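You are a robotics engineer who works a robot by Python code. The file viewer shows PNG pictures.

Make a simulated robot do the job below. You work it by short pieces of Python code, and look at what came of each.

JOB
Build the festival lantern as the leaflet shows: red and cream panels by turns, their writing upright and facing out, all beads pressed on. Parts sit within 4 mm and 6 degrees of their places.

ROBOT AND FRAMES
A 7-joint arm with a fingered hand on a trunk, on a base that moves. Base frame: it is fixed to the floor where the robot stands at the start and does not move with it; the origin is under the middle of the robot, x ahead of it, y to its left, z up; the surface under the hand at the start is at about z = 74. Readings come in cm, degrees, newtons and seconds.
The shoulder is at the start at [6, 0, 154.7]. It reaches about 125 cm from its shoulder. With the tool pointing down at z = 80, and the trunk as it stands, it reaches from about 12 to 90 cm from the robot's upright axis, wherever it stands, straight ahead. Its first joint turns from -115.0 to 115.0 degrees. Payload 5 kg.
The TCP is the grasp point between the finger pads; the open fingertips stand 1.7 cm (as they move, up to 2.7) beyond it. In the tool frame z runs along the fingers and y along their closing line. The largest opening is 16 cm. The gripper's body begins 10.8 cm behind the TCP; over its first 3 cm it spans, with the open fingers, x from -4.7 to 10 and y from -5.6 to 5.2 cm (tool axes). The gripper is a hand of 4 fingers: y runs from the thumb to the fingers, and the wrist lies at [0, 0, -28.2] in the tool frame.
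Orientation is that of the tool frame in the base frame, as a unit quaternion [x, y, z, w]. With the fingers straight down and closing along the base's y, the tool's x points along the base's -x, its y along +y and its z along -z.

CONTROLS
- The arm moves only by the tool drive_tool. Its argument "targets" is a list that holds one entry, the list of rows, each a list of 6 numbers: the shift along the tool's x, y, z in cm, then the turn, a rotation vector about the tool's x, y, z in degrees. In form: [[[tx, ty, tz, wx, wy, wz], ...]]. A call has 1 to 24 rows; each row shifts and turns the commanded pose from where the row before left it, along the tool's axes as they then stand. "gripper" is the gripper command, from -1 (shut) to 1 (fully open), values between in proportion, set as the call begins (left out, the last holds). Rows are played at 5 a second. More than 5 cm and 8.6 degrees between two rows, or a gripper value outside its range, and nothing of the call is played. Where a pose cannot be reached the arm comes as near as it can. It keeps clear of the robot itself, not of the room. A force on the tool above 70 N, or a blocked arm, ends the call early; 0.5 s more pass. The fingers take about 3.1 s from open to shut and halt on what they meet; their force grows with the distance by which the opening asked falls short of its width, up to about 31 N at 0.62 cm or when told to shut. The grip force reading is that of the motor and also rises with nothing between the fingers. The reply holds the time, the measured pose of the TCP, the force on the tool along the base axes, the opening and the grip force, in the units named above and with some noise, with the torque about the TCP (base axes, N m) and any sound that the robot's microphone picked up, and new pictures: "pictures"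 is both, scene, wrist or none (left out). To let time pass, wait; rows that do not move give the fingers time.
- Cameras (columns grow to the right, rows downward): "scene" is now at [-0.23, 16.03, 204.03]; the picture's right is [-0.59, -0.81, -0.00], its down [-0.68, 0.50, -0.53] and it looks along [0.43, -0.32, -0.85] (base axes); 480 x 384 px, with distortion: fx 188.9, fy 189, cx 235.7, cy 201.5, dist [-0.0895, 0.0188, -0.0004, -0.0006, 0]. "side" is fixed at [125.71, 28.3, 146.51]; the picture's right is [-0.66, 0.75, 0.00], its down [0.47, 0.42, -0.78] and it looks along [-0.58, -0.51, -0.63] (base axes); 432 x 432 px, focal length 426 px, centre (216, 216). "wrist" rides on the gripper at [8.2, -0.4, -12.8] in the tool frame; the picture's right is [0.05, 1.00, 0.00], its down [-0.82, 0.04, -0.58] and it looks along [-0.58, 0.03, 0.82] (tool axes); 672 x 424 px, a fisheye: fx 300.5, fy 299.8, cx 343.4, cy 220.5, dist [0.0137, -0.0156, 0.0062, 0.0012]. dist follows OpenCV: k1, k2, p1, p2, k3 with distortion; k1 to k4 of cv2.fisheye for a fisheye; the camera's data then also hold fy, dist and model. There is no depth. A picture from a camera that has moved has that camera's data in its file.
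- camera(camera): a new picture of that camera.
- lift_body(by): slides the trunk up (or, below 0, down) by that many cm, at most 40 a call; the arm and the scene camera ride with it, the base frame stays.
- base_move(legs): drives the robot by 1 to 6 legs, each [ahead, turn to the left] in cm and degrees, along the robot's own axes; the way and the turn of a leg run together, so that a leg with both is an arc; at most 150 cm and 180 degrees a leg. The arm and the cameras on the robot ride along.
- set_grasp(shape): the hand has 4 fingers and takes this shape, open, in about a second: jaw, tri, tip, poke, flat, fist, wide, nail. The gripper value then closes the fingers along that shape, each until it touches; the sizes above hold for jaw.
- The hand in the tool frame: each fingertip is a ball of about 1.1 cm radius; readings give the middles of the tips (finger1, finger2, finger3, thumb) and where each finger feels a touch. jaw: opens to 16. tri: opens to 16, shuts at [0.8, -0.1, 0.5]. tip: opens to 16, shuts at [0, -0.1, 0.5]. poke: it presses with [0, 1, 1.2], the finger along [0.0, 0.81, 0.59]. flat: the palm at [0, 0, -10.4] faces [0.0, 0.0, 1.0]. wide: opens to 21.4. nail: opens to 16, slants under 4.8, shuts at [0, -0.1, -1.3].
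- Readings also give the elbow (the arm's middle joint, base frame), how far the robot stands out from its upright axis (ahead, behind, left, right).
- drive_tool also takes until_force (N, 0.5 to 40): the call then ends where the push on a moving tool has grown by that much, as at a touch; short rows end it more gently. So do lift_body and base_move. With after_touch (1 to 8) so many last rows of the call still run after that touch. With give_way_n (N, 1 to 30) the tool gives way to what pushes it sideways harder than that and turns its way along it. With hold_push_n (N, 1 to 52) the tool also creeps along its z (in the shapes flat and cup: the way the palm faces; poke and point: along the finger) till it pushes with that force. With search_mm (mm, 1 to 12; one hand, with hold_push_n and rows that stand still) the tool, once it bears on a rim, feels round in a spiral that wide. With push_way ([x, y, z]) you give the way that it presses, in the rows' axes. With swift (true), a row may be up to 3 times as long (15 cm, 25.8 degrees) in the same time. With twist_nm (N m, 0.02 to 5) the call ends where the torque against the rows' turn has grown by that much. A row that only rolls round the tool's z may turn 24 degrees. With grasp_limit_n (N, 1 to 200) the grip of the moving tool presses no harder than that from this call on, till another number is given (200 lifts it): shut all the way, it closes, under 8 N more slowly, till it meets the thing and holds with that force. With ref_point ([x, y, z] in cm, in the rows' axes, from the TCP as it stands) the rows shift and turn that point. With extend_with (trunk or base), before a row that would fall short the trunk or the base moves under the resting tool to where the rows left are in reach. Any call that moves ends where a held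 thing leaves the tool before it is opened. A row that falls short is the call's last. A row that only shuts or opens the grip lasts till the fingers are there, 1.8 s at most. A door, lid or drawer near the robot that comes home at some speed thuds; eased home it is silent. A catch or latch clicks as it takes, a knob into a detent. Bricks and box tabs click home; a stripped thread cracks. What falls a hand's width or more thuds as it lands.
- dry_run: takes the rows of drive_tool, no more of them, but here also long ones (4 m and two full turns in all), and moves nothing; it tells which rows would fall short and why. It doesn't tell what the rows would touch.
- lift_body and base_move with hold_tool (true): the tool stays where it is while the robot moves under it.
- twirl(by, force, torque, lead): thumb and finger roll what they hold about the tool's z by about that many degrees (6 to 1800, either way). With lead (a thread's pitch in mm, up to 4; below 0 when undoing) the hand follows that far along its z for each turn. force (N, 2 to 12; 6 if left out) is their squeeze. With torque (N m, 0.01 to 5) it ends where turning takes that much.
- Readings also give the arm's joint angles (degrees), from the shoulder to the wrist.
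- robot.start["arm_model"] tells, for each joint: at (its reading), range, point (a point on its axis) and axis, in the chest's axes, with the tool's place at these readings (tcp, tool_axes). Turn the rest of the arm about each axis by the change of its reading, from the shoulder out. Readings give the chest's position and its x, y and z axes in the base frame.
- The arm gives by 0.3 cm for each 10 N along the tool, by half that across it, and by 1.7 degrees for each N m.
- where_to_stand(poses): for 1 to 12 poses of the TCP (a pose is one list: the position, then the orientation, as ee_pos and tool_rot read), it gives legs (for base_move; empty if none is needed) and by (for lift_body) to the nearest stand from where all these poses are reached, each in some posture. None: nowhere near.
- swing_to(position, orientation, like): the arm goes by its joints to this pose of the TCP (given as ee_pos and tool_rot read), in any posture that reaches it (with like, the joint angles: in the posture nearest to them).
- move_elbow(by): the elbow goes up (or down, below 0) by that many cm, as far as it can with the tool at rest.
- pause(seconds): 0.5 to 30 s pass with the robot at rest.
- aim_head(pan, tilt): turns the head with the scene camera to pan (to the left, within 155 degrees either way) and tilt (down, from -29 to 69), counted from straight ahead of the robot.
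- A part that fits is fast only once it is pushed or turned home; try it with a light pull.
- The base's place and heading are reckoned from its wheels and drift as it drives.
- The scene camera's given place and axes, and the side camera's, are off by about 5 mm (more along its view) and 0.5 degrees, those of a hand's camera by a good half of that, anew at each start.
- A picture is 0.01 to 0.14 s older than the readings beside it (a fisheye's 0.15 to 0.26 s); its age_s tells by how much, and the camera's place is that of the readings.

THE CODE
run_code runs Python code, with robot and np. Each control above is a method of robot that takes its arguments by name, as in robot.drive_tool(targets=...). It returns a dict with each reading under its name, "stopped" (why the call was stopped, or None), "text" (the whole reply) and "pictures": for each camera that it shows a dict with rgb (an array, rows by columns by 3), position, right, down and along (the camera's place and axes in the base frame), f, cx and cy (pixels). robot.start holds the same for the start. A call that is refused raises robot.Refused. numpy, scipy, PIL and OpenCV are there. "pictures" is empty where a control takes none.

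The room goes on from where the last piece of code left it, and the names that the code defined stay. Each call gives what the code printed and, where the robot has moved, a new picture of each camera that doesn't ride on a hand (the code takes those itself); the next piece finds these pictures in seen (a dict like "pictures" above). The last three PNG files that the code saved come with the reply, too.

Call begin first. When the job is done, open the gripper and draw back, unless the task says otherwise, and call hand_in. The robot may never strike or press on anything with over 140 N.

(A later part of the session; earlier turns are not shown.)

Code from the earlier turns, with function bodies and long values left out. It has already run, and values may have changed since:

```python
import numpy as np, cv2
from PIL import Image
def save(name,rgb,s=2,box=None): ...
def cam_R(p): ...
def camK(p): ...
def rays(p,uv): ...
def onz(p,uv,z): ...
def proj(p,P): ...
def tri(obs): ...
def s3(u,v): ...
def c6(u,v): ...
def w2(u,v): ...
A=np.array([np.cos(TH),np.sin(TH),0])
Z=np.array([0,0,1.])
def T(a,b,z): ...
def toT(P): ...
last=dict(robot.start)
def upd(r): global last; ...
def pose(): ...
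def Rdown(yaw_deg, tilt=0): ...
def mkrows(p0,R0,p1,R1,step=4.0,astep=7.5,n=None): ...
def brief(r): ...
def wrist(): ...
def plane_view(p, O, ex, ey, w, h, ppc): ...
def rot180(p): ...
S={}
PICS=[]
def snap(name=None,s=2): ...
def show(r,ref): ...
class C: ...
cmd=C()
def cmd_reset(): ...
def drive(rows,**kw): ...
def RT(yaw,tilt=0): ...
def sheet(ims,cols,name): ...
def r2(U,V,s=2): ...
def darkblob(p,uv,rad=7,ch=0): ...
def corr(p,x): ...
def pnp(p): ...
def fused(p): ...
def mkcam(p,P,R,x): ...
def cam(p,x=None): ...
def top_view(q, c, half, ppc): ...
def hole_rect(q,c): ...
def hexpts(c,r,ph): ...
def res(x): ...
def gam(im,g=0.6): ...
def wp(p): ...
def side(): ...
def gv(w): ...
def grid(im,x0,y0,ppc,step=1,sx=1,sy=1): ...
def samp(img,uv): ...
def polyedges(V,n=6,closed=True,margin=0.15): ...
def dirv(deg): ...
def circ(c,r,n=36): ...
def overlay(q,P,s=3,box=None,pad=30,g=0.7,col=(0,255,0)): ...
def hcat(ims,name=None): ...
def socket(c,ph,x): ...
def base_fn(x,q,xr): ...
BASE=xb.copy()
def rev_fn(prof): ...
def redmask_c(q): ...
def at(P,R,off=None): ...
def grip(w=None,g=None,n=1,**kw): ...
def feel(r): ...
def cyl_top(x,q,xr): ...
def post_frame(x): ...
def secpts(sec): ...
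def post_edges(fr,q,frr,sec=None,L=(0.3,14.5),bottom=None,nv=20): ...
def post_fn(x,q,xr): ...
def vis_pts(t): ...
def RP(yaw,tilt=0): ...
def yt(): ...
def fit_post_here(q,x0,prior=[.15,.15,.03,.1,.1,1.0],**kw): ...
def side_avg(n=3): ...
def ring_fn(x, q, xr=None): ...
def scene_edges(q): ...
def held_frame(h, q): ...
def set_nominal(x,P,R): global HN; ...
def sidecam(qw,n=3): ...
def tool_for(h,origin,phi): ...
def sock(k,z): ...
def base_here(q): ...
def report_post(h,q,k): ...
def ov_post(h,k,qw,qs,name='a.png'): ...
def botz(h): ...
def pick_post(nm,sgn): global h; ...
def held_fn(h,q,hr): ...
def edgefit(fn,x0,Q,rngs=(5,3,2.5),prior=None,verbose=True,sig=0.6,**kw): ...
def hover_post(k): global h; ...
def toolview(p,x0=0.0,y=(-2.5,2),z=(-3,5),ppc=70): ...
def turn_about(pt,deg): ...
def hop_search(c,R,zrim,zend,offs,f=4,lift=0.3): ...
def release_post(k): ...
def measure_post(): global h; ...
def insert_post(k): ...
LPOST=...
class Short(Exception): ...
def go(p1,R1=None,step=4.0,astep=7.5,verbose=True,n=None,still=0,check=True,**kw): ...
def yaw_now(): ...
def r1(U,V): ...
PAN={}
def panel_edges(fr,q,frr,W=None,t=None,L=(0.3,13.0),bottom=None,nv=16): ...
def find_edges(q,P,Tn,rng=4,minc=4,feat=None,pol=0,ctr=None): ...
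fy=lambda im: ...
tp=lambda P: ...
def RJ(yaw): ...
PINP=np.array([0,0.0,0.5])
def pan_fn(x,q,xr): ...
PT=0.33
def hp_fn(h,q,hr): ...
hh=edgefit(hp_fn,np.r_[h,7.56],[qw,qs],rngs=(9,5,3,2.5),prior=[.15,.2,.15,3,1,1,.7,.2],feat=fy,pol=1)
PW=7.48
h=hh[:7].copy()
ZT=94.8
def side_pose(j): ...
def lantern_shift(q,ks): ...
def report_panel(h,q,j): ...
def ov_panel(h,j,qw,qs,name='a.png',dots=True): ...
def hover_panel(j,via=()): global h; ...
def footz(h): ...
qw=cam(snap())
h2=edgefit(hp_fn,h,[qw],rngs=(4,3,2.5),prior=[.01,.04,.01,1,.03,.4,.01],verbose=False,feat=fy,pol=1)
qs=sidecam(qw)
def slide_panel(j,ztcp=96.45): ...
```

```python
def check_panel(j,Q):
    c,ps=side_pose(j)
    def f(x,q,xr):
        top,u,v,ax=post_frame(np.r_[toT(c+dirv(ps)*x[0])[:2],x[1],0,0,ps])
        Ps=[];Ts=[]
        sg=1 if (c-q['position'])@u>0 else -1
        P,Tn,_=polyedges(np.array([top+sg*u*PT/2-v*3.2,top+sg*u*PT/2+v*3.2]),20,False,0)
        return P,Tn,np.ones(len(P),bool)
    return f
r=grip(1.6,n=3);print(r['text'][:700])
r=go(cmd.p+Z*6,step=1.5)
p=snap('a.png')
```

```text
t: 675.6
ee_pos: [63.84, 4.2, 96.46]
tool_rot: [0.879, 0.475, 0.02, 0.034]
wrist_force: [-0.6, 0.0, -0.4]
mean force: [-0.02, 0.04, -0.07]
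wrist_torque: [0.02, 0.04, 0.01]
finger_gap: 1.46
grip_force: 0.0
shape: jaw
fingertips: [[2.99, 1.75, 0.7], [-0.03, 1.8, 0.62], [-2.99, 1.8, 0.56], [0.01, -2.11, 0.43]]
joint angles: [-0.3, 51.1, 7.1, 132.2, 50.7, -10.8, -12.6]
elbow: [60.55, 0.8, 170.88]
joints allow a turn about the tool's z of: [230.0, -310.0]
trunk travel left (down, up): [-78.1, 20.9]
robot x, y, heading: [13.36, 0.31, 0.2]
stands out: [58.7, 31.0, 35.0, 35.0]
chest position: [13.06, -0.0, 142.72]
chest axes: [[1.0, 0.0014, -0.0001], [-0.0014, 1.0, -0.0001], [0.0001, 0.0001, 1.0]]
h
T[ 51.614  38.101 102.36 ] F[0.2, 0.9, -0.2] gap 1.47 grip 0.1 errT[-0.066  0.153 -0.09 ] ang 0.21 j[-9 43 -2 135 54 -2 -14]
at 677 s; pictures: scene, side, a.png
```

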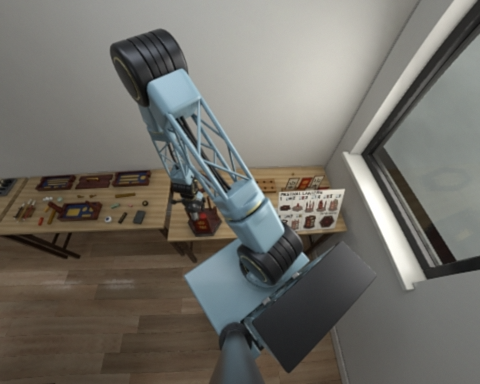

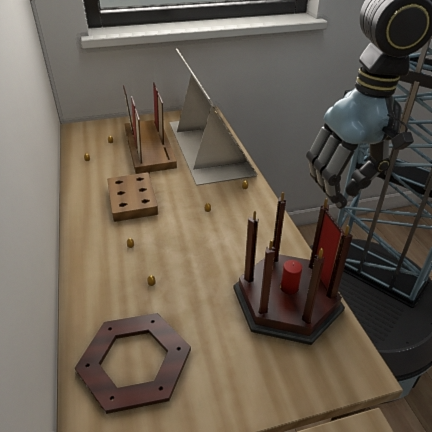

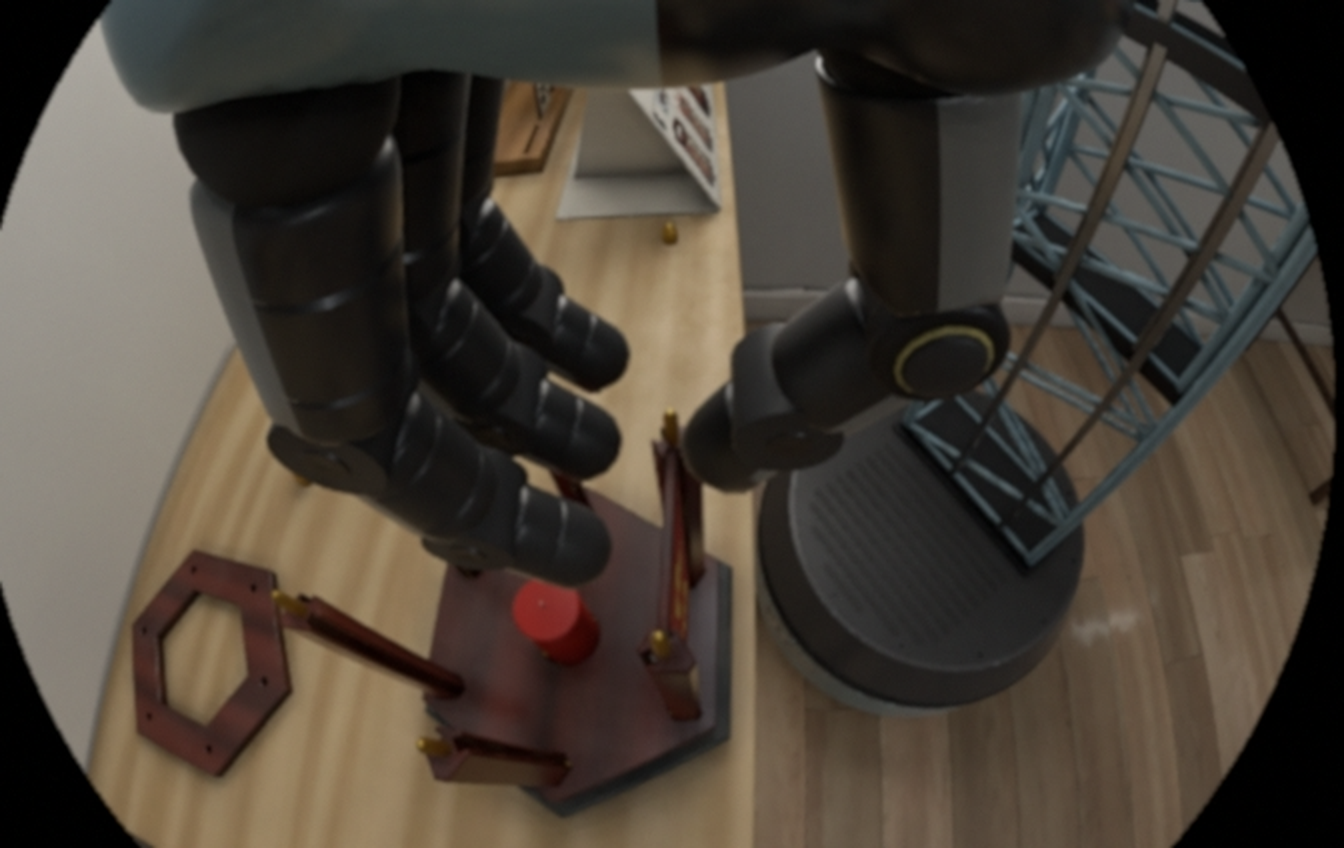

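```python
r=go(T(52,37.7,106),RT(-45),gripper=gv(10),verbose=False)
r=go(T(47,37.7,100),RT(0,0),still=2)
p=snap();q=cam(p)
def face_view(q,j,ppc=30):
    c,ps=side_pose(j); ex=dirv(ps+90)
    return grid(gam(plane_view(q,c+dirv(ps)*0.17-ex*6+Z*98,ex,-Z,12,22,ppc),.7),-6,98,ppc,1,1,-1)
hcat([face_view(q,2,40),cv2.resize(gam(rot180(p),.8),None,fx=1.6,fy=1.6)],'a.png')
r=go(T(52,37.7,107),RT(0,0),verbose=False)
```

```text
T[ 47.106  37.948 100.25 ] F[-1.1, 0.4, 0.5] gap 9.88 grip 0.1 errT[0.106 0.248 0.25 ] ang 0.22 j[-9 46 0 136 11 -2 -59]
at 683 s; pictures: scene, side, a.png
```

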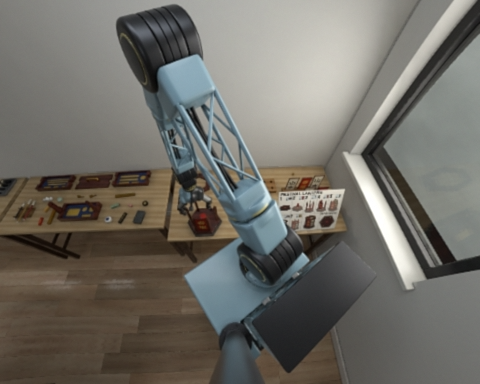

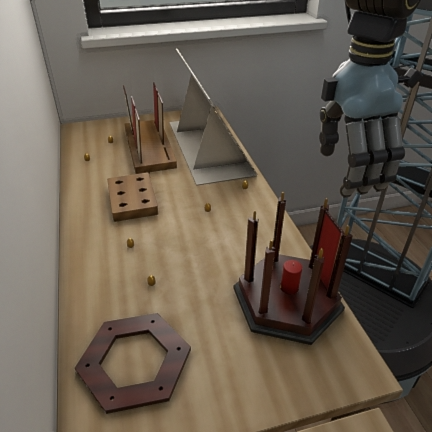

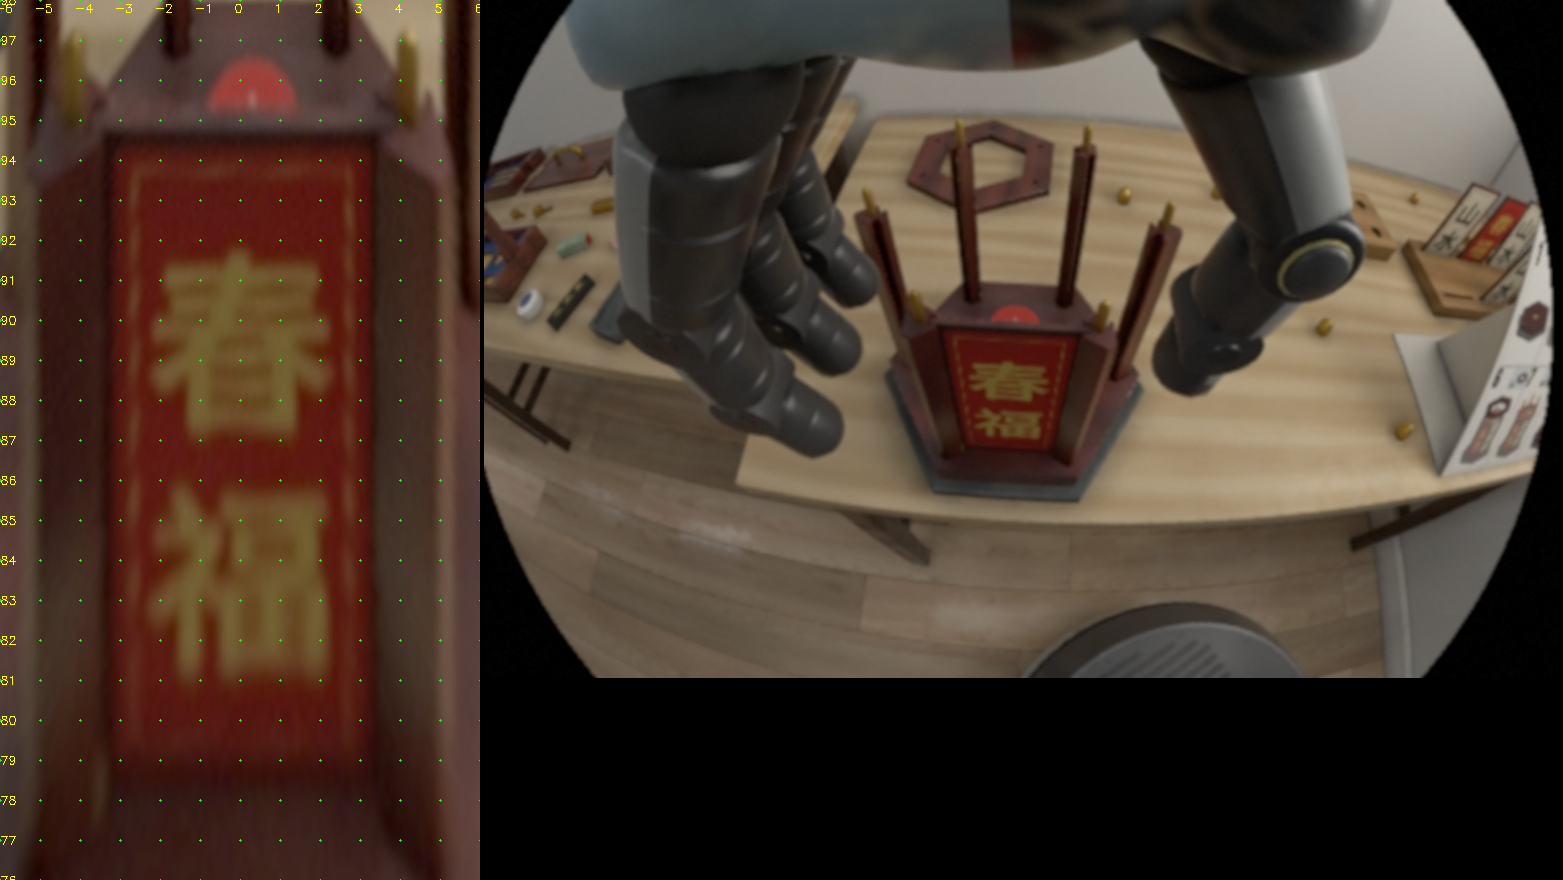

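```python
X,e=tri([(wp(S['b']),r2(1127,330)),(wp(S['c']),r2(1208,530)),(wp(S['a']),r2(1258,306))]);print('sill corner',toT(X),e)
def pick_panel(nm):
    global h
    x=PAN[nm];Rg=RJ(-90.7)
    Pp=T(x[0]-x[3]/15,x[1],89.95)
    go(T(78,-8,108),RJ(-60),gripper=gv(2.4),still=2,verbose=False)
    go(at(T(max(76,x[0]),x[1],106),Rg,PINP),Rg,verbose=False)
    r=go(at(Pp+Z*6+A*(1 if x[0]<76 else 0),Rg,PINP),Rg,step=2,until_force=4,verbose=False)
    if r['stopped']: return False
    r=go(at(Pp+Z*2.5,Rg,PINP),Rg,step=1,until_force=3)
    if r['stopped']: return False
    q=cam(snap());y=edgefit(pan_fn,x,[q],rngs=(3,2.5),prior=[.15,.1,.1,.15,.03,.5],feat=fy,pol=1);print(y-x)
    if abs(y[0]-x[0])>0.4: return False
    r=go(at(Pp,Rg,PINP),Rg,step=0.6,until_force=3)
    if r['stopped']: return False
    q1=cam(snap())
    r=grip(g=-1,n=5,grasp_limit_n=14);print(feel(r))
    if any(t is None for t in r['touch']): return False
    h=np.r_[set_nominal(np.r_[x[0],x[1],90.95,0,0,179.3],q1['P'],q1['R']),16.4]
    r=go(cmd.p+Z*3,step=0.6,until_force=5)
    if r['stopped']: return False
    go(cmd.p+Z*4+A*(2.5 if x[0]<76 else 0),step=1.5,verbose=False)
    go(cmd.p+Z*14,step=2.5,verbose=False)
    go(T(77,5,112),RJ(-50),step=3,verbose=False)
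    go(T(77,20,110),RJ(-10),step=3,verbose=False)
    go(T(77,20,97),RJ(-10),step=3,verbose=False)
    qw=cam(snap()); qs=sidecam(qw); h[1]=0.06
    hh=edgefit(hp_fn,np.r_[h,PW],[qw,qs],rngs=(6,4,3,2.5),prior=[.15,.1,.15,2,.7,1,.03,.1],feat=fy,pol=1);print('h',hh)
    hcat([overlay(q,vis_pts(hp_fn(hh,q,hh)),s_,pad=15) for q,s_ in((qw,3),(qs,6))],'b.png');h=hh[:7].copy()
    return True
```

```text
sill corner [ 93.15  -60.991 100.672] [array([1.2, 1.5]), array([-1.6,  0.3]), array([ 0.1, -1.4])]
at 683 s; pictures: none, as the robot has not moved
```

```python
ok=pick_panel('FR')
if ok: hover_panel(4)
```

```text
T[ 72.442 -44.952  92.83 ] F[-0.9, -0.1, -0.3] gap 2.36 grip 0.1 errT[ 0.237  0.047 -0.118] ang 0.54 j[71 69 -12 78 27 32 -64] 
n [38] mad 0.47
[-0.009 -0.016  0.008 -0.016 -0.    -0.062]
T[ 72.167 -44.986  90.36 ] F[-0.6, -0.4, -0.4] gap 2.36 grip 0.0 errT[-0.038  0.013 -0.088] ang 0.43 j[72 72 -11 76 27 32 -64] 
{'stopped': None, 'mean force': [0.09, 0.09, 0.18], 'finger_gap': 0.04, 'grip_force': 13.9, 'fingertips': [[2.91, 1.01, 0.6], [0.03, 0.98, 0.57], [-3.03, 1.1, 0.57], [0.04, -1.21, 0.42]], 'touch': [[2.98, 0.2, 0.51], [-0.09, 0.27, 0.66], [-2.89, 0.12, 0.6], [0.04, -0.19, 0.33]]}
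T[ 72.158 -44.861  93.38 ] F[0.1, -0.4, -0.3] gap 0.04 grip 13.7 errT[-0.039  0.136 -0.05 ] ang 0.52 j[71 68 -11 78 26 32 -64] 
n [57, 62] mad 0.13
h [-0.013  0.073 -0.665  0.296  0.116  0.3   16.399  7.463]
T[ 62.405  31.399 113.13 ] F[-0.6, 0.4, -0.1] gap 0.04 grip 14.1 errT[-0.22   0.079 -0.001] ang 0.23 j[21 33 12 126 -4 22 -95] 
  dh [-0.     0.003 -0.     0.073 -0.    -0.043 -0.   ]
foot normal -0.04 along -0.02 z 97.38 lean -0.15 -0.21 yaw 0.00 posts [-0.024  0.034] base [ 0.027  0.039 -0.034] rel n -0.00 al -0.01
T[ 62.535  31.233 111.13 ] F[0.4, -0.2, -0.6] gap 0.04 grip 13.7 errT[-0.049 -0.108  0.099] ang 0.28 j[21 35 11 126 -4 20 -94] 
  dh [-0.     0.003 -0.     0.017  0.    -0.048  0.   ]
foot normal 0.05 along 0.03 z 95.38 lean -0.10 -0.19 yaw -0.02 posts [ 0.041 -0.047] base [ 0.051 -0.075 -0.016] rel n -0.01 al 0.02
at 719 s; pictures: scene, side, b.png, a.png
```

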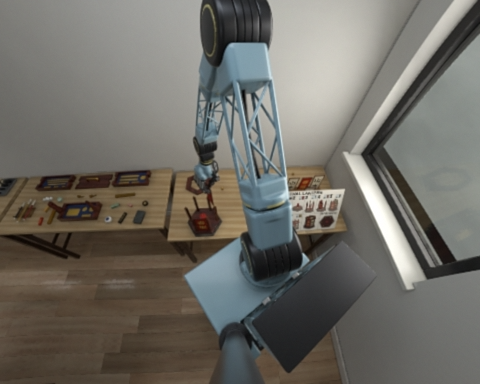

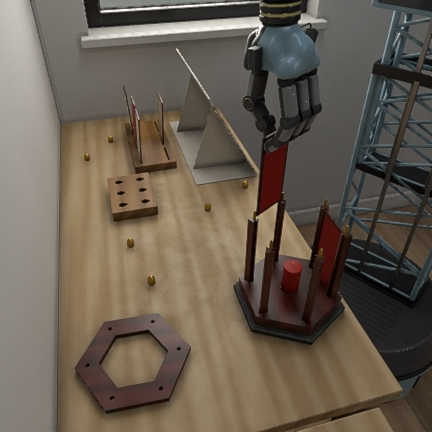

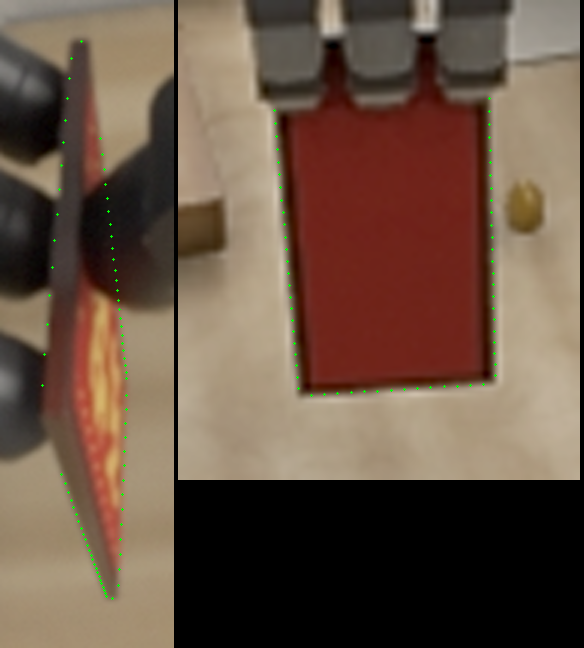

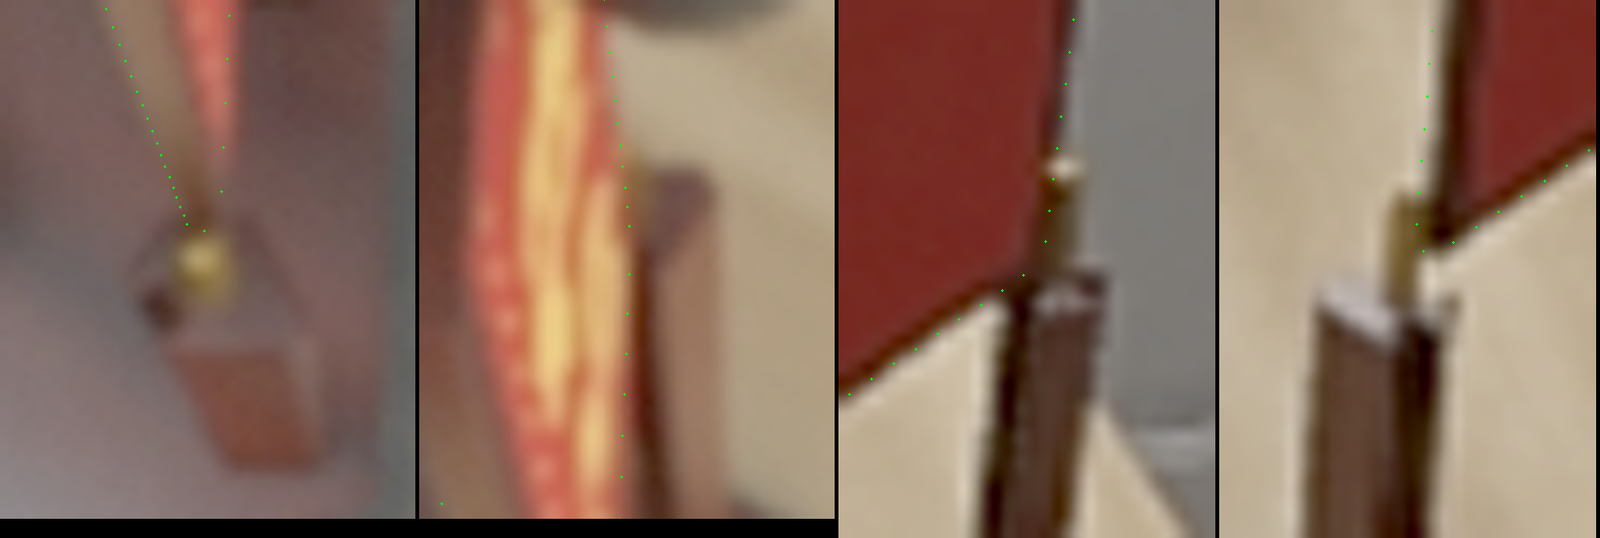

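```python
def insert_panel(j):
    c,ps=side_pose(j); c0=cmd.p.copy(); R0=cmd.R
    offs=[dirv(ps)*a+dirv(ps+90)*b for a,b in [(0,0),(0,0.08),(0,-0.08),(0.08,0),(-0.08,0)]]
    for i,o in enumerate(offs):
        if i: go(cmd.p*[1,1,0]+Z*c0[2],verbose=False); go(c0+o,R0,verbose=False)
        r=go(cmd.p-Z*2.5,step=0.2,until_force=3)
        if not r['stopped']: break
    qw=cam(snap())
    h2=edgefit(hp_fn,h,[qw],rngs=(6,4,3,2.5),prior=[.01,.04,.01,1.5,.03,.4,.01],verbose=False,feat=fy,pol=1);print(h2-h)
    rel=report_panel(h2,qw,j)
    if r['stopped'] or abs(rel@dirv(ps))>0.32:
        qs=sidecam(qw);ov_panel(h2,j,qw,qs,dots=False); return False
    if not slide_panel(j): snap('a.png'); return False
    r=grip(1.6,n=3)
    go(cmd.p+Z*6,step=1.5,verbose=False)
    p=snap(); Image.fromarray(gam(rot180(p),.8)).save('c.png')
    go(cmd.p+Z*5,verbose=False)
    return True
ok=insert_panel(4)
if ok: ok=pick_panel('BM')
if ok: hover_panel(0,via=(-100,-170))
```

```text
T[ 62.562  31.321 108.55 ] F[0.2, -0.2, -0.1] gap 0.04 grip 14.3 errT[-0.013  0.     0.001] ang 0.11 j[20 38 11 126 -5 17 -94] 
[-0.     0.    -0.     1.166  0.     0.055  0.   ]
foot normal 0.39 along 0.04 z 92.83 lean -1.21 -0.16 yaw -0.04 posts [ 0.029 -0.04 ] base [ 0.063 -0.105 -0.096] rel n 0.34 al 0.03
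at 723 s; pictures: scene, side, a.png
```

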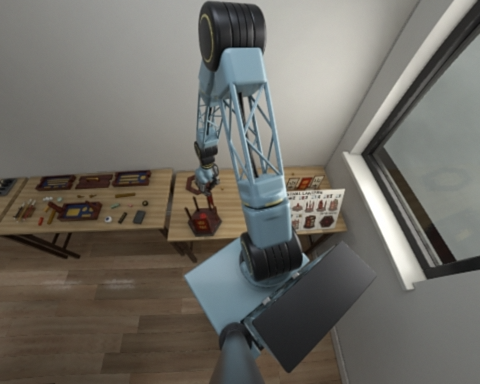

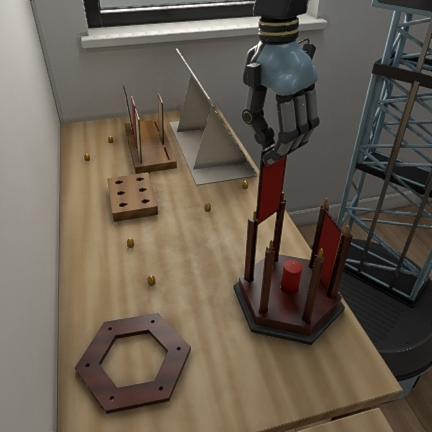

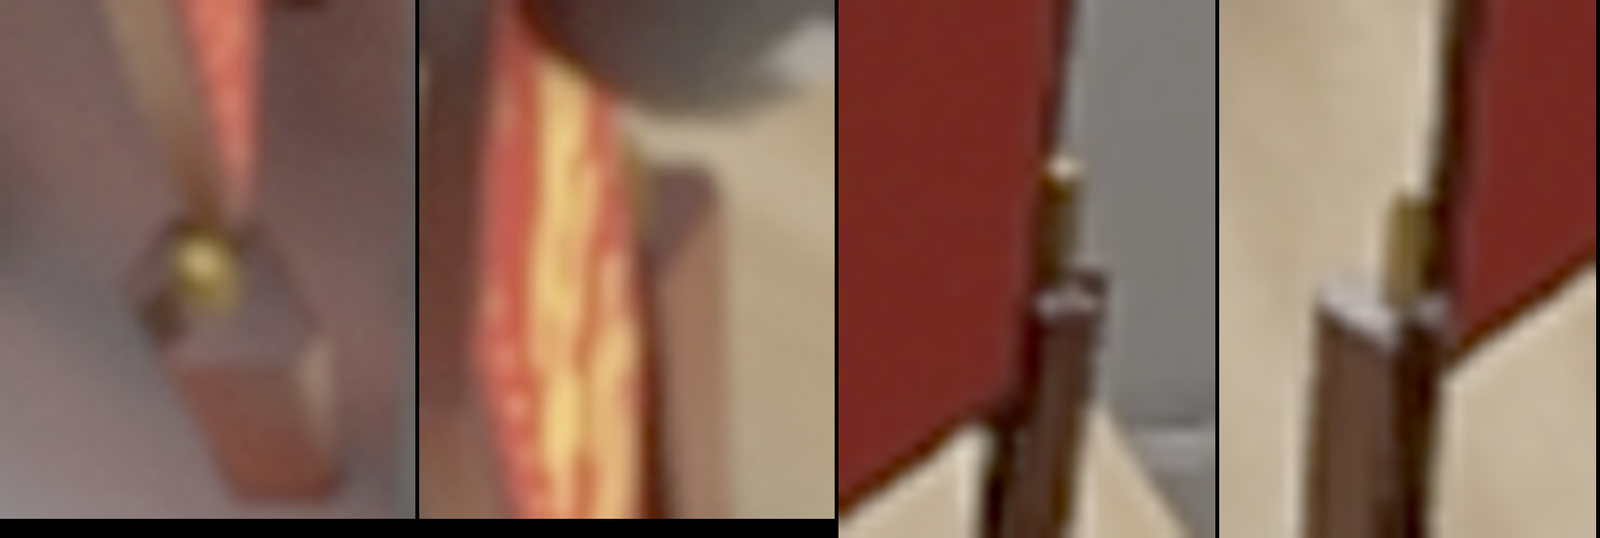

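```python
def hp_up(h,q,hr): return panel_edges(held_frame(h,q),q,held_frame(hr,q),L=(1.0,12.5),nv=24)
def entered(j,qw):
    h2=edgefit(hp_up,h,[qw],rngs=(6,4,3,2.5),prior=[.01,.04,.01,1.5,.03,.4,.01],verbose=False,feat=fy,pol=1);print(h2-h)
    return h2,report_panel(h2,qw,j)
def finish_panel(j):
    if not slide_panel(j): snap('a.png'); return False
    r=grip(1.6,n=3)
    go(cmd.p+Z*6,step=1.5,verbose=False)
    p=snap(); Image.fromarray(gam(rot180(p),.8)).save('c.png')
    go(cmd.p+Z*5,verbose=False)
    return True
def insert_panel(j):
    c,ps=side_pose(j); c0=cmd.p.copy(); R0=cmd.R
    offs=[dirv(ps)*a+dirv(ps+90)*b for a,b in [(0,0),(0,0.08),(0,-0.08),(0.08,0),(-0.08,0)]]
    for i,o in enumerate(offs):
        if i: go(cmd.p*[1,1,0]+Z*c0[2],verbose=False); go(c0+o,R0,verbose=False)
        r=go(cmd.p-Z*2.5,step=0.2,until_force=3)
        if not r['stopped']: break
    qw=cam(snap()); h2,rel=entered(j,qw)
    if r['stopped'] or abs(rel@dirv(ps))>0.32:
        qs=sidecam(qw);ov_panel(h2,j,qw,qs,dots=False); return False
    return finish_panel(j)
h2,rel=entered(4,cam(PICS[-1]))
ok=abs(rel@dirv(299))<0.25
if ok: ok=finish_panel(4)
if ok: ok=pick_panel('BM')
if ok: hover_panel(0,via=(-100,-170))
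```

```text
[-0.     0.003 -0.     0.084 -0.    -0.064  0.   ]
foot normal 0.08 along 0.04 z 92.82 lean -0.13 -0.16 yaw 0.08 posts [ 0.029 -0.04 ] base [ 0.063 -0.105 -0.096] rel n 0.03 al 0.03
T[ 62.496  31.386 104.19 ] F[0.0, -0.3, 0.0] gap 0.04 grip 14.1 errT[-0.103  0.067  0.19 ] ang 0.11 j[19 43 9 125 -6 13 -94] 
T[62.772 31.289 99.87 ] F[-0.4, 0.4, -0.5] gap 0.04 grip 13.8 errT[ 0.166 -0.034 -0.13 ] ang 0.11 j[18 48 8 123 -7 9 -93] 
T[62.642 31.325 97.59 ] F[0.0, 0.2, -0.8] gap 0.04 grip 13.8 errT[0.015 0.007 0.09 ] ang 0.11 j[18 51 8 122 -7 7 -93] 
T[62.696 31.371 96.6  ] F[0.0, 0.3, -0.3] gap 0.04 grip 14.2 errT[0.068 0.053 0.15 ] ang 0.11 j[18 52 8 122 -8 7 -93] 
T[ 80.736 -35.482  92.94 ] F[0.7, 0.7, 0.0] gap 2.26 grip 0.1 errT[ 0.102  0.048 -0.008] ang 0.21 j[61 69 -13 77 27 33 -54] 
n [24] mad 0.34
[ 0.074 -0.005  0.007 -0.019 -0.    -0.1  ]
T[ 80.57  -35.481  90.38 ] F[0.4, 0.8, 0.3] gap 2.26 grip 0.1 errT[-0.065  0.048 -0.068] ang 0.21 j[61 72 -12 76 27 32 -55] 
{'stopped': None, 'mean force': [-0.1, 0.09, 0.12], 'finger_gap': 0.02, 'grip_force': 14.1, 'fingertips': [[3.07, 0.86, 0.6], [0.03, 0.94, 0.72], [-2.99, 0.95, 0.55], [0.03, -1.31, 0.35]], 'touch': [[2.95, 0.06, 0.59], [0.05, 0.09, 0.64], [-2.98, 0.12, 0.53], [0.08, -0.26, 0.41]]}
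T[ 80.756 -35.493  93.39 ] F[-0.2, 0.1, 0.5] gap 0.02 grip 13.8 errT[ 0.133  0.027 -0.045] ang 0.21 j[61 69 -13 78 27 33 -54] 
n [57, 62] mad 0.15
h [-0.073 -0.015 -0.636  0.803  0.247  0.079 16.398  7.452]
T[ 62.739  44.017 112.9  ] F[-0.1, -0.6, -0.8] gap 0.03 grip 13.8 errT[-0.101  0.053 -0.265] ang 0.37 j[-44 52 -53 113 53 49 113] 
  dh [-0.     0.003 -0.     0.306 -0.    -0.148 -0.   ]
foot normal 0.04 along 0.09 z 97.11 lean -0.20 -0.07 yaw 0.40 posts [-0.011  0.021] base [0.046 0.042 0.041] rel n 0.03 al 0.07
T[ 62.759  44.042 110.87 ] F[0.2, 0.3, -0.6] gap 0.03 grip 13.8 errT[-0.091  0.108 -0.14 ] ang 0.37 j[-42 54 -51 113 55 48 112] 
  dh [-0.     0.006 -0.     0.351 -0.001 -0.178 -0.   ]
foot normal 0.14 along 0.03 z 95.08 lean -0.23 -0.08 yaw 0.48 posts [-0.027  0.001] base [ 0.026  0.034 -0.008] rel n 0.15 al 0.00
  dh [-0.     0.003 -0.     0.3   -0.    -0.138  0.   ]
foot normal 0.01 along -0.12 z 95.15 lean -0.25 -0.02 yaw 0.47 posts [ 0.031 -0.031] base [ 0.104 -0.008  0.046] rel n 0.02 al -0.08
  dh [-0.     0.005 -0.     0.311  0.    -0.138  0.   ]
foot normal 0.04 along -0.11 z 95.12 lean -0.26 -0.02 yaw 0.47 posts [ 0.036 -0.014] base [ 0.099 -0.007  0.013] rel n 0.03 al -0.07
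at 777 s; pictures: scene, side, c.png, b.png, a.png
```

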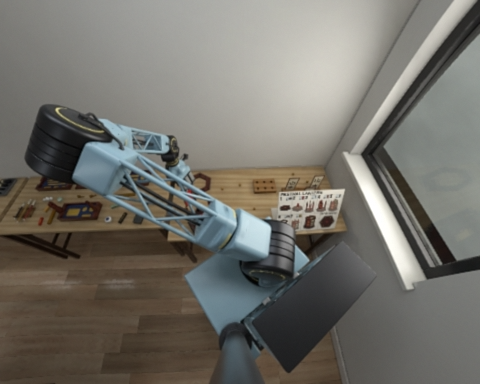

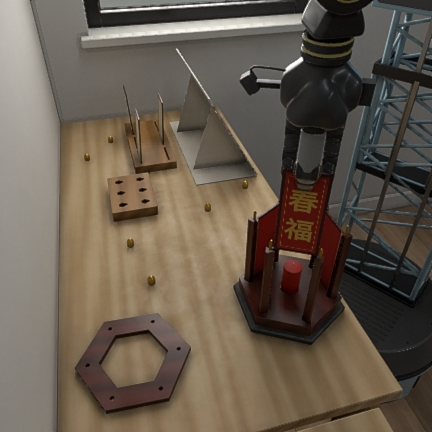

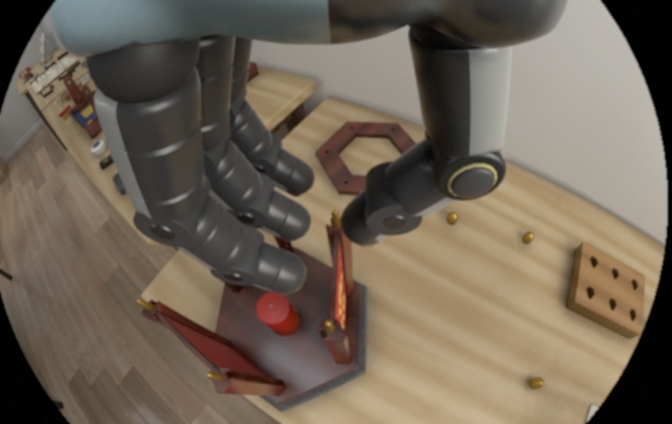

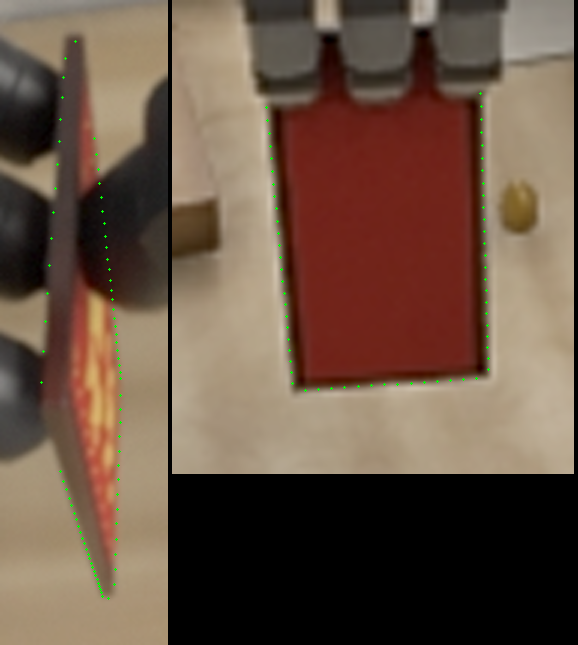

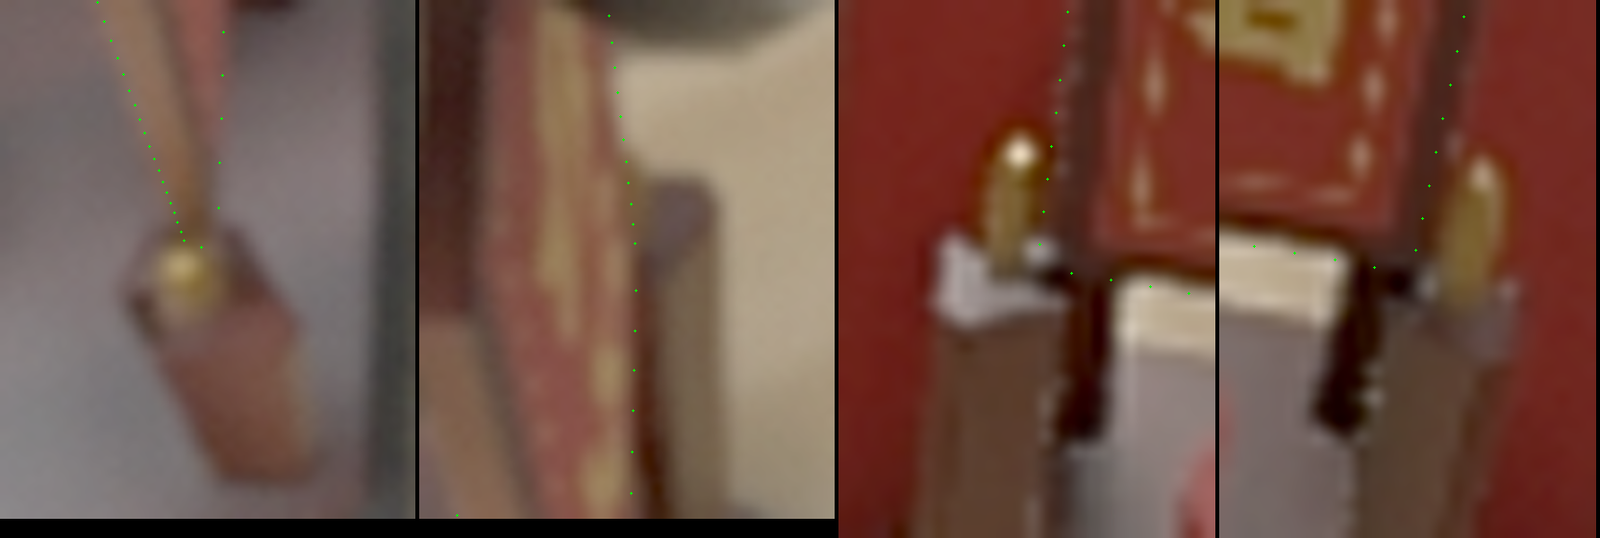

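```python
ok=insert_panel(0)
if ok:
    go(T(70,26,110),RJ(-140),verbose=False); go(T(75,10,110),RJ(-70))
    ok=pick_panel('FM')
if ok: hover_panel(3)
```

```text
T[ 62.735  43.931 108.52 ] F[0.0, -0.7, 0.1] gap 0.02 grip 13.9 errT[0.004 0.065 0.047] ang 0.37 j[-41 56 -49 113 57 46 111] 
[-0.    -0.003 -0.     0.207 -0.     0.007  0.   ]
foot normal 0.00 along 0.02 z 92.67 lean -0.39 -0.05 yaw 0.51 posts [-0.038 -0.05 ] base [ 0.014 -0.048 -0.019] rel n 0.07 al 0.01
T[ 62.881  44.036 103.86 ] F[0.2, -0.5, -0.5] gap 0.02 grip 13.6 errT[ 0.095  0.116 -0.14 ] ang 0.37 j[-39 59 -45 112 60 43 109] 
T[62.905 43.85  99.9  ] F[0.4, 0.3, -0.3] gap 0.02 grip 13.9 errT[ 0.086 -0.1   -0.1  ] ang 0.47 j[-37 62 -42 111 63 41 107] 
T[62.986 43.984 97.51 ] F[-0.3, -0.2, -0.8] gap 0.02 grip 14.1 errT[0.15  0.033 0.01 ] ang 0.29 j[-36 65 -41 109 65 40 106] 
T[62.769 43.953 96.51 ] F[0.0, -0.4, -0.3] gap 0.02 grip 13.8 errT[-0.078 -0.008  0.06 ] ang 0.26 j[-36 65 -40 109 66 39 106] 
T[ 75.003  10.16  109.97 ] F[-0.3, -0.2, 1.1] gap 1.55 grip 0.0 errT[ 0.003  0.16  -0.03 ] ang 0.37 j[26 39 -9 118 21 20 -40] 
T[ 72.386 -35.528  92.88 ] F[0.3, 0.7, 0.4] gap 2.25 grip 0.0 errT[ 0.051 -0.069 -0.068] ang 0.24 j[68 64 -7 90 23 24 -58] 
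n [28] mad 0.54
[-0.09  -0.018  0.002 -0.02   0.     0.224]
T[ 72.528 -35.509  90.3  ] F[0.4, -0.2, 0.3] gap 2.25 grip 0.0 errT[ 0.193 -0.049 -0.148] ang 0.24 j[68 67 -6 88 23 23 -58] 
{'stopped': None, 'mean force': [0.0, -0.02, 0.02], 'finger_gap': 0.11, 'grip_force': 14.0, 'fingertips': [[2.99, 0.85, 0.63], [-0.04, 0.89, 0.56], [-2.98, 0.9, 0.56], [0.02, -1.49, 0.37]], 'touch': [[3.01, 0.02, 0.6], [-0.05, -0.03, 0.54], [-2.98, 0.04, 0.52], [-0.01, -0.38, 0.36]]}
T[ 72.422 -35.529  93.3  ] F[0.1, -0.1, 0.0] gap 0.11 grip 13.8 errT[ 0.052 -0.06  -0.122] ang 0.28 j[68 64 -7 90 22 24 -58] 
n [49, 62] mad 0.15
h [-0.014 -0.018 -0.701  1.563 -0.126 -1.839 16.4    7.474]
T[ 55.466  31.484 113.07 ] F[0.0, 0.3, -0.4] gap 0.07 grip 13.9 errT[ 0.142 -0.06  -0.034] ang 0.14 j[10 28 4 139 11 9 -42] 
  dh [-0.    -0.004 -0.    -0.17  -0.001 -0.067 -0.   ]
foot normal -0.19 along 0.17 z 97.31 lean 0.27 -0.04 yaw 0.17 posts [ 0.089 -0.072] base [ 0.066 -0.06  -0.076] rel n -0.21 al 0.06
T[ 55.171  31.556 110.97 ] F[0.6, -0.5, -0.7] gap 0.08 grip 14.8 errT[-0.077  0.129 -0.026] ang 0.14 j[11 30 5 139 11 6 -42] 
  dh [-0.    -0.01  -0.    -0.433 -0.     0.043 -0.   ]
foot normal -0.06 along -0.05 z 95.35 lean 0.54 0.06 yaw 0.05 posts [ 0.022 -0.063] base [-0.015 -0.03  -0.14 ] rel n -0.10 al -0.11
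  dh [-0.    -0.01  -0.    -0.44   0.     0.053  0.   ]
foot normal -0.01 along -0.02 z 95.32 lean 0.60 0.06 yaw 0.04 posts [ 0.027 -0.051] base [-0.025 -0.016 -0.096] rel n -0.04 al -0.07
  dh [-0.    -0.009 -0.    -0.432  0.     0.056  0.   ]
foot normal -0.01 along -0.02 z 95.32 lean 0.59 0.06 yaw 0.04 posts [ 0.027 -0.034] base [-0.025  0.011 -0.108] rel n -0.02 al -0.07
at 834 s; pictures: scene, side, c.png, b.png, a.png
```

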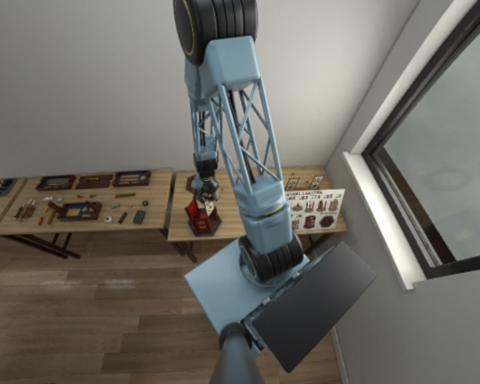

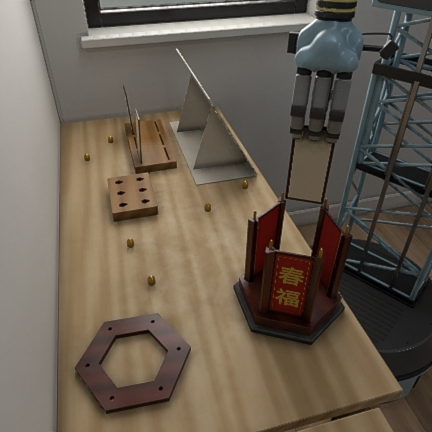

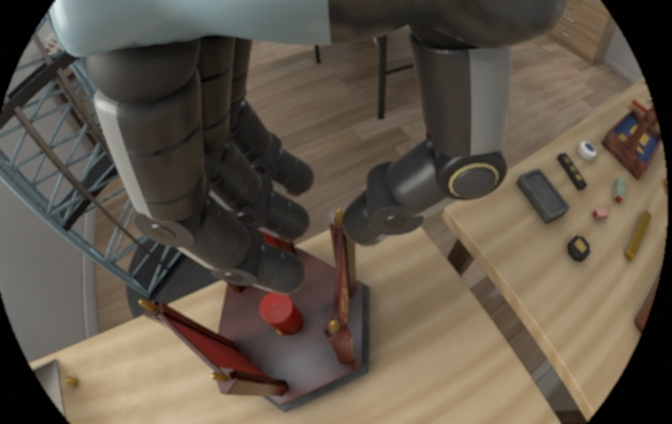

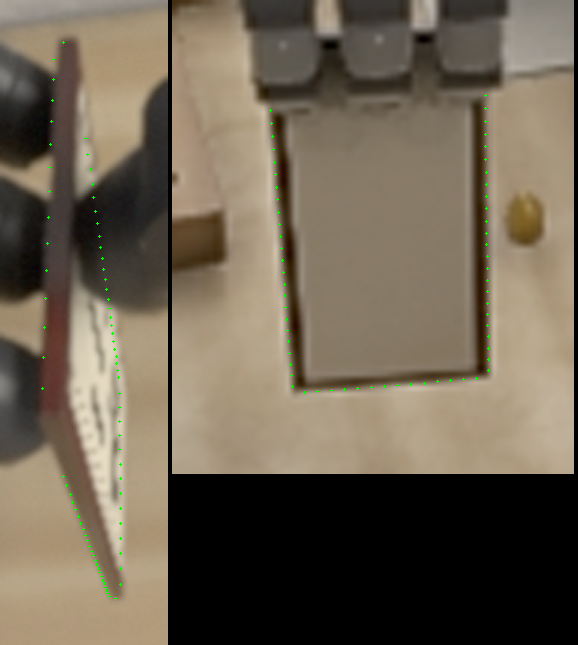

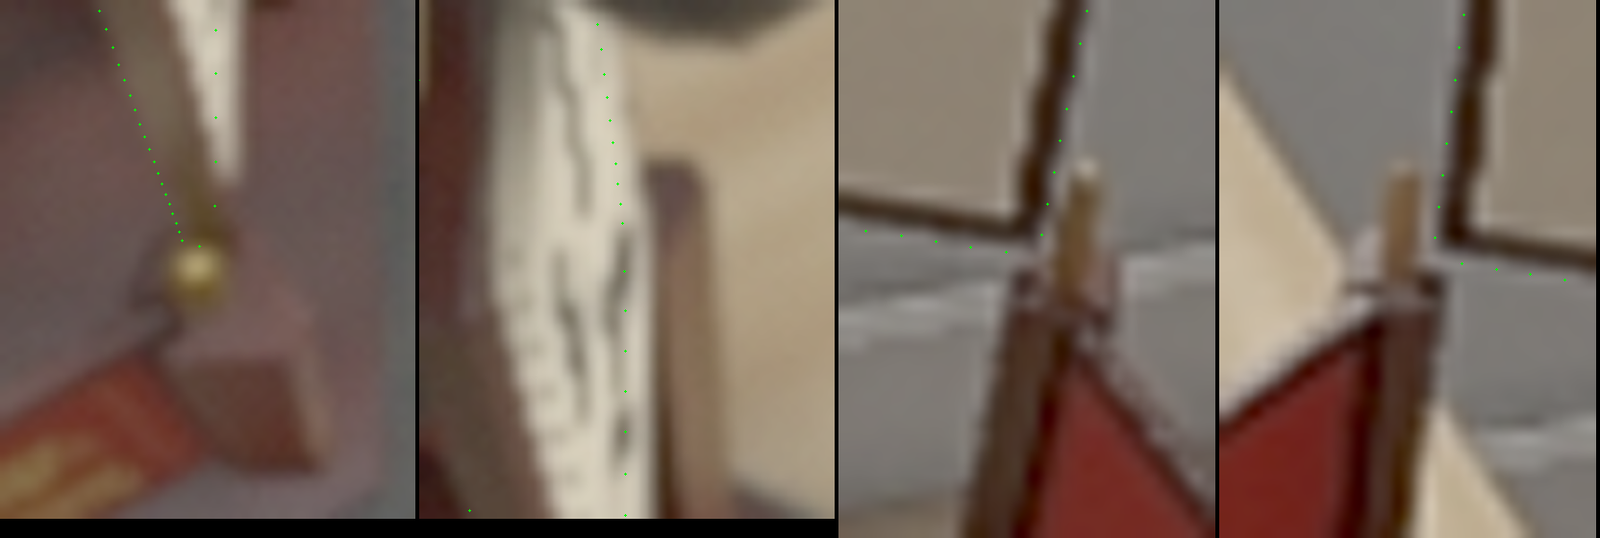

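```python
def cream_fn(h,q,hr,zmax=None):
    top,u,v,ax=held_frame(h,q); o=top+u*PT/2; w=PW/2-0.42; zb=h[6]-0.42
    V=np.array([o-v*w-ax*0.42,o+v*w-ax*0.42,o+v*w-ax*zb,o-v*w-ax*zb])
    P,Tn,idx=polyedges(V,24,margin=0.04)
    vis=np.ones(len(P),bool)
    uv=proj(q,P); vis&=~((uv[:,1]>178)&(uv[:,1]<250)&(np.array([ (P[i]-top)@ax<-1.0 for i in range(len(P))])))
    if zmax: vis&=(P-top)@ax>-zmax
    return P,Tn,vis
fb=lambda im:im[...,2]
def fit_cream(h0,qw,zmax=None,verbose=True):
    return edgefit(lambda a,b,c:cream_fn(a,b,c,zmax),h0,[qw],rngs=(6,4,3,2.5),prior=[.01,.15,.01,1.5,.03,1,.01],feat=fb,pol=-1,verbose=verbose)
qw=cam(PICS[-1]); h0=h.copy();h0[5]=0.2;h0[1]=-0.1
hc=fit_cream(h0,qw);print(h,hc); report_panel(hc,qw,3)
qm=cam([p for p in PICS if abs(p['ee'][2]-97)<.4][-1]); print(fit_cream(h0,qm))
hcat([overlay(q,np.vstack([vis_pts(cream_fn(hc,q,hc)),vis_pts(hp_fn(hc,q,hc))]),6,pad=14) for q in(qw,qm)],'a.png');
```

```text
n [74] mad 0.28
[-0.014 -0.027 -0.701  1.131 -0.125 -1.783 16.4  ] [-0.014 -0.095 -0.701  1.862 -0.125 -0.954 16.4  ]
foot normal 0.27 along -0.05 z 95.32 lean -0.14 0.14 yaw -0.78 posts [ 0.027 -0.034] base [-0.025  0.011 -0.108] rel n 0.25 al -0.09
n [75] mad 0.24
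[-0.015 -0.089 -0.702  1.922 -0.125 -0.912 16.4  ]
at 834 s; pictures: a.png
```

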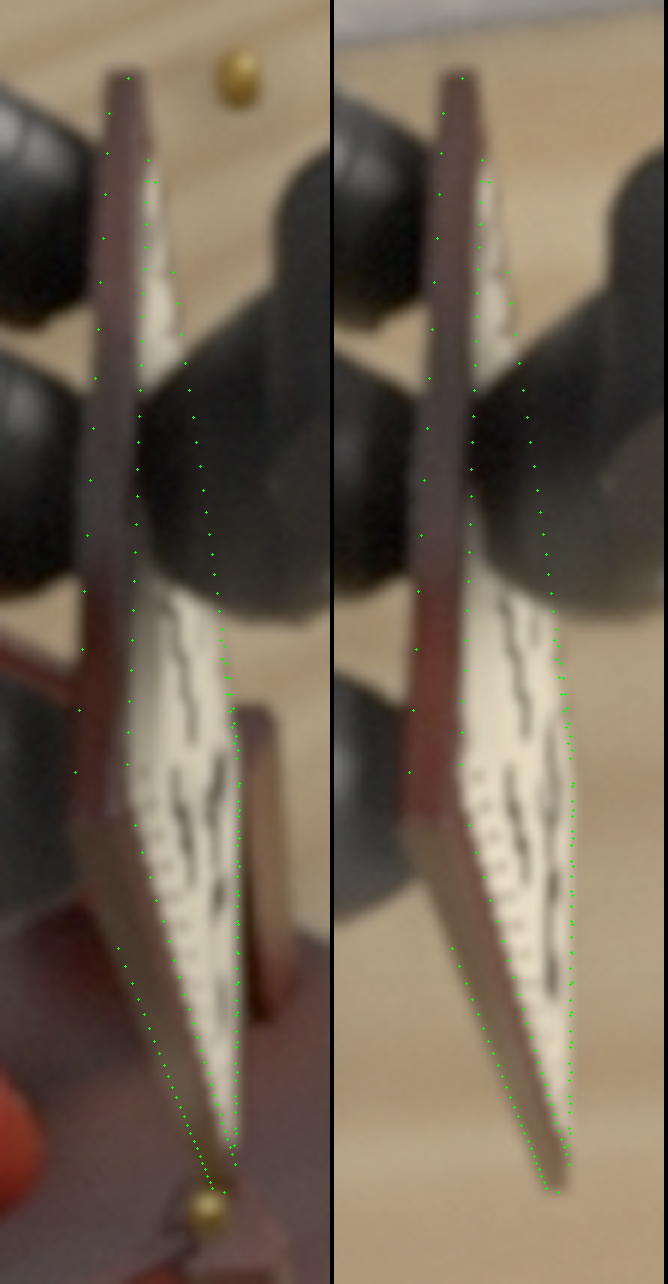

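```python
def refit(hm,qw,zmax=None):
    x=fit_cream(np.r_[hm[:5],0.0,hm[6]],qw,zmax,verbose=False); x[5]=0.6*x[5]+0.1; return x
def settle_panel(j,first):
    global h
    hm=h.copy()
    for it in range(4):
        qw=cam(snap()); h=refit(hm,qw); print('  h',h)
        d=report_panel(h,qw,j)
        if it==0 and first:
            if np.linalg.norm(d)>0.4: return False
            r=go(cmd.p-d*0.7-Z*2.1,step=0.4,until_force=2.5)
            if r['stopped']: return False
        elif np.linalg.norm(d)<0.07 or it==3: break
        else: go(cmd.p-d*0.8,verbose=False)
    qs=sidecam(qw); ov_panel(h,j,qw,qs); return np.linalg.norm(d)<0.12
def hover_panel(j,via=()):
    c,ps=side_pose(j); P,R=tool_for(h,c+Z*(97.4+h[6]),ps)
    go(cmd.p*[1,1,0]+Z*116.5,step=3,verbose=False)
    for yw in via: go(T(70,26,116.5),RJ(yw),verbose=False)
    go(P*[1,1,0]+Z*116.5,R,step=3,verbose=False)
    go(P,R,step=1.5)
    return settle_panel(j,True)
def entered(j,qw):
    h2=refit(h,qw,12.5);print(h2-h)
    return h2,report_panel(h2,qw,j)
h=refit(h,qw);c,ps=side_pose(3);P,R=tool_for(h,c+Z*(95.35+h[6]),ps)
r=go(P,R,step=0.3,until_force=3)
print(settle_panel(3,False))
```

```text
T[ 55.385  31.74  111.14 ] F[0.2, -0.2, 0.6] gap 0.08 grip 14.2 errT[0.022 0.13  0.077] ang 0.21 j[10 30 5 138 10 6 -43] 
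  h [-0.014 -0.089 -0.701  1.895 -0.124 -0.48  16.4  ]
foot normal -0.07 along 0.12 z 95.38 lean 0.01 -0.25 yaw 0.04 posts [-0.013 -0.041] base [-0.079  0.019 -0.099] rel n -0.12 al 0.11
  h [-0.014 -0.09  -0.701  1.921 -0.124 -0.467 16.4  ]
foot normal -0.05 along 0.12 z 95.40 lean -0.06 -0.25 yaw -0.01 posts [ 0.047 -0.051] base [ 0.017 -0.008 -0.101] rel n -0.07 al 0.05
  h [-0.014 -0.089 -0.701  1.919 -0.124 -0.48  16.4  ]
foot normal -0.02 along 0.05 z 95.45 lean -0.00 -0.19 yaw 0.03 posts [0.069 0.023] base [ 0.03   0.066 -0.109] rel n 0.03 al 0.00
True
at 837 s; pictures: scene, side, a.png
```

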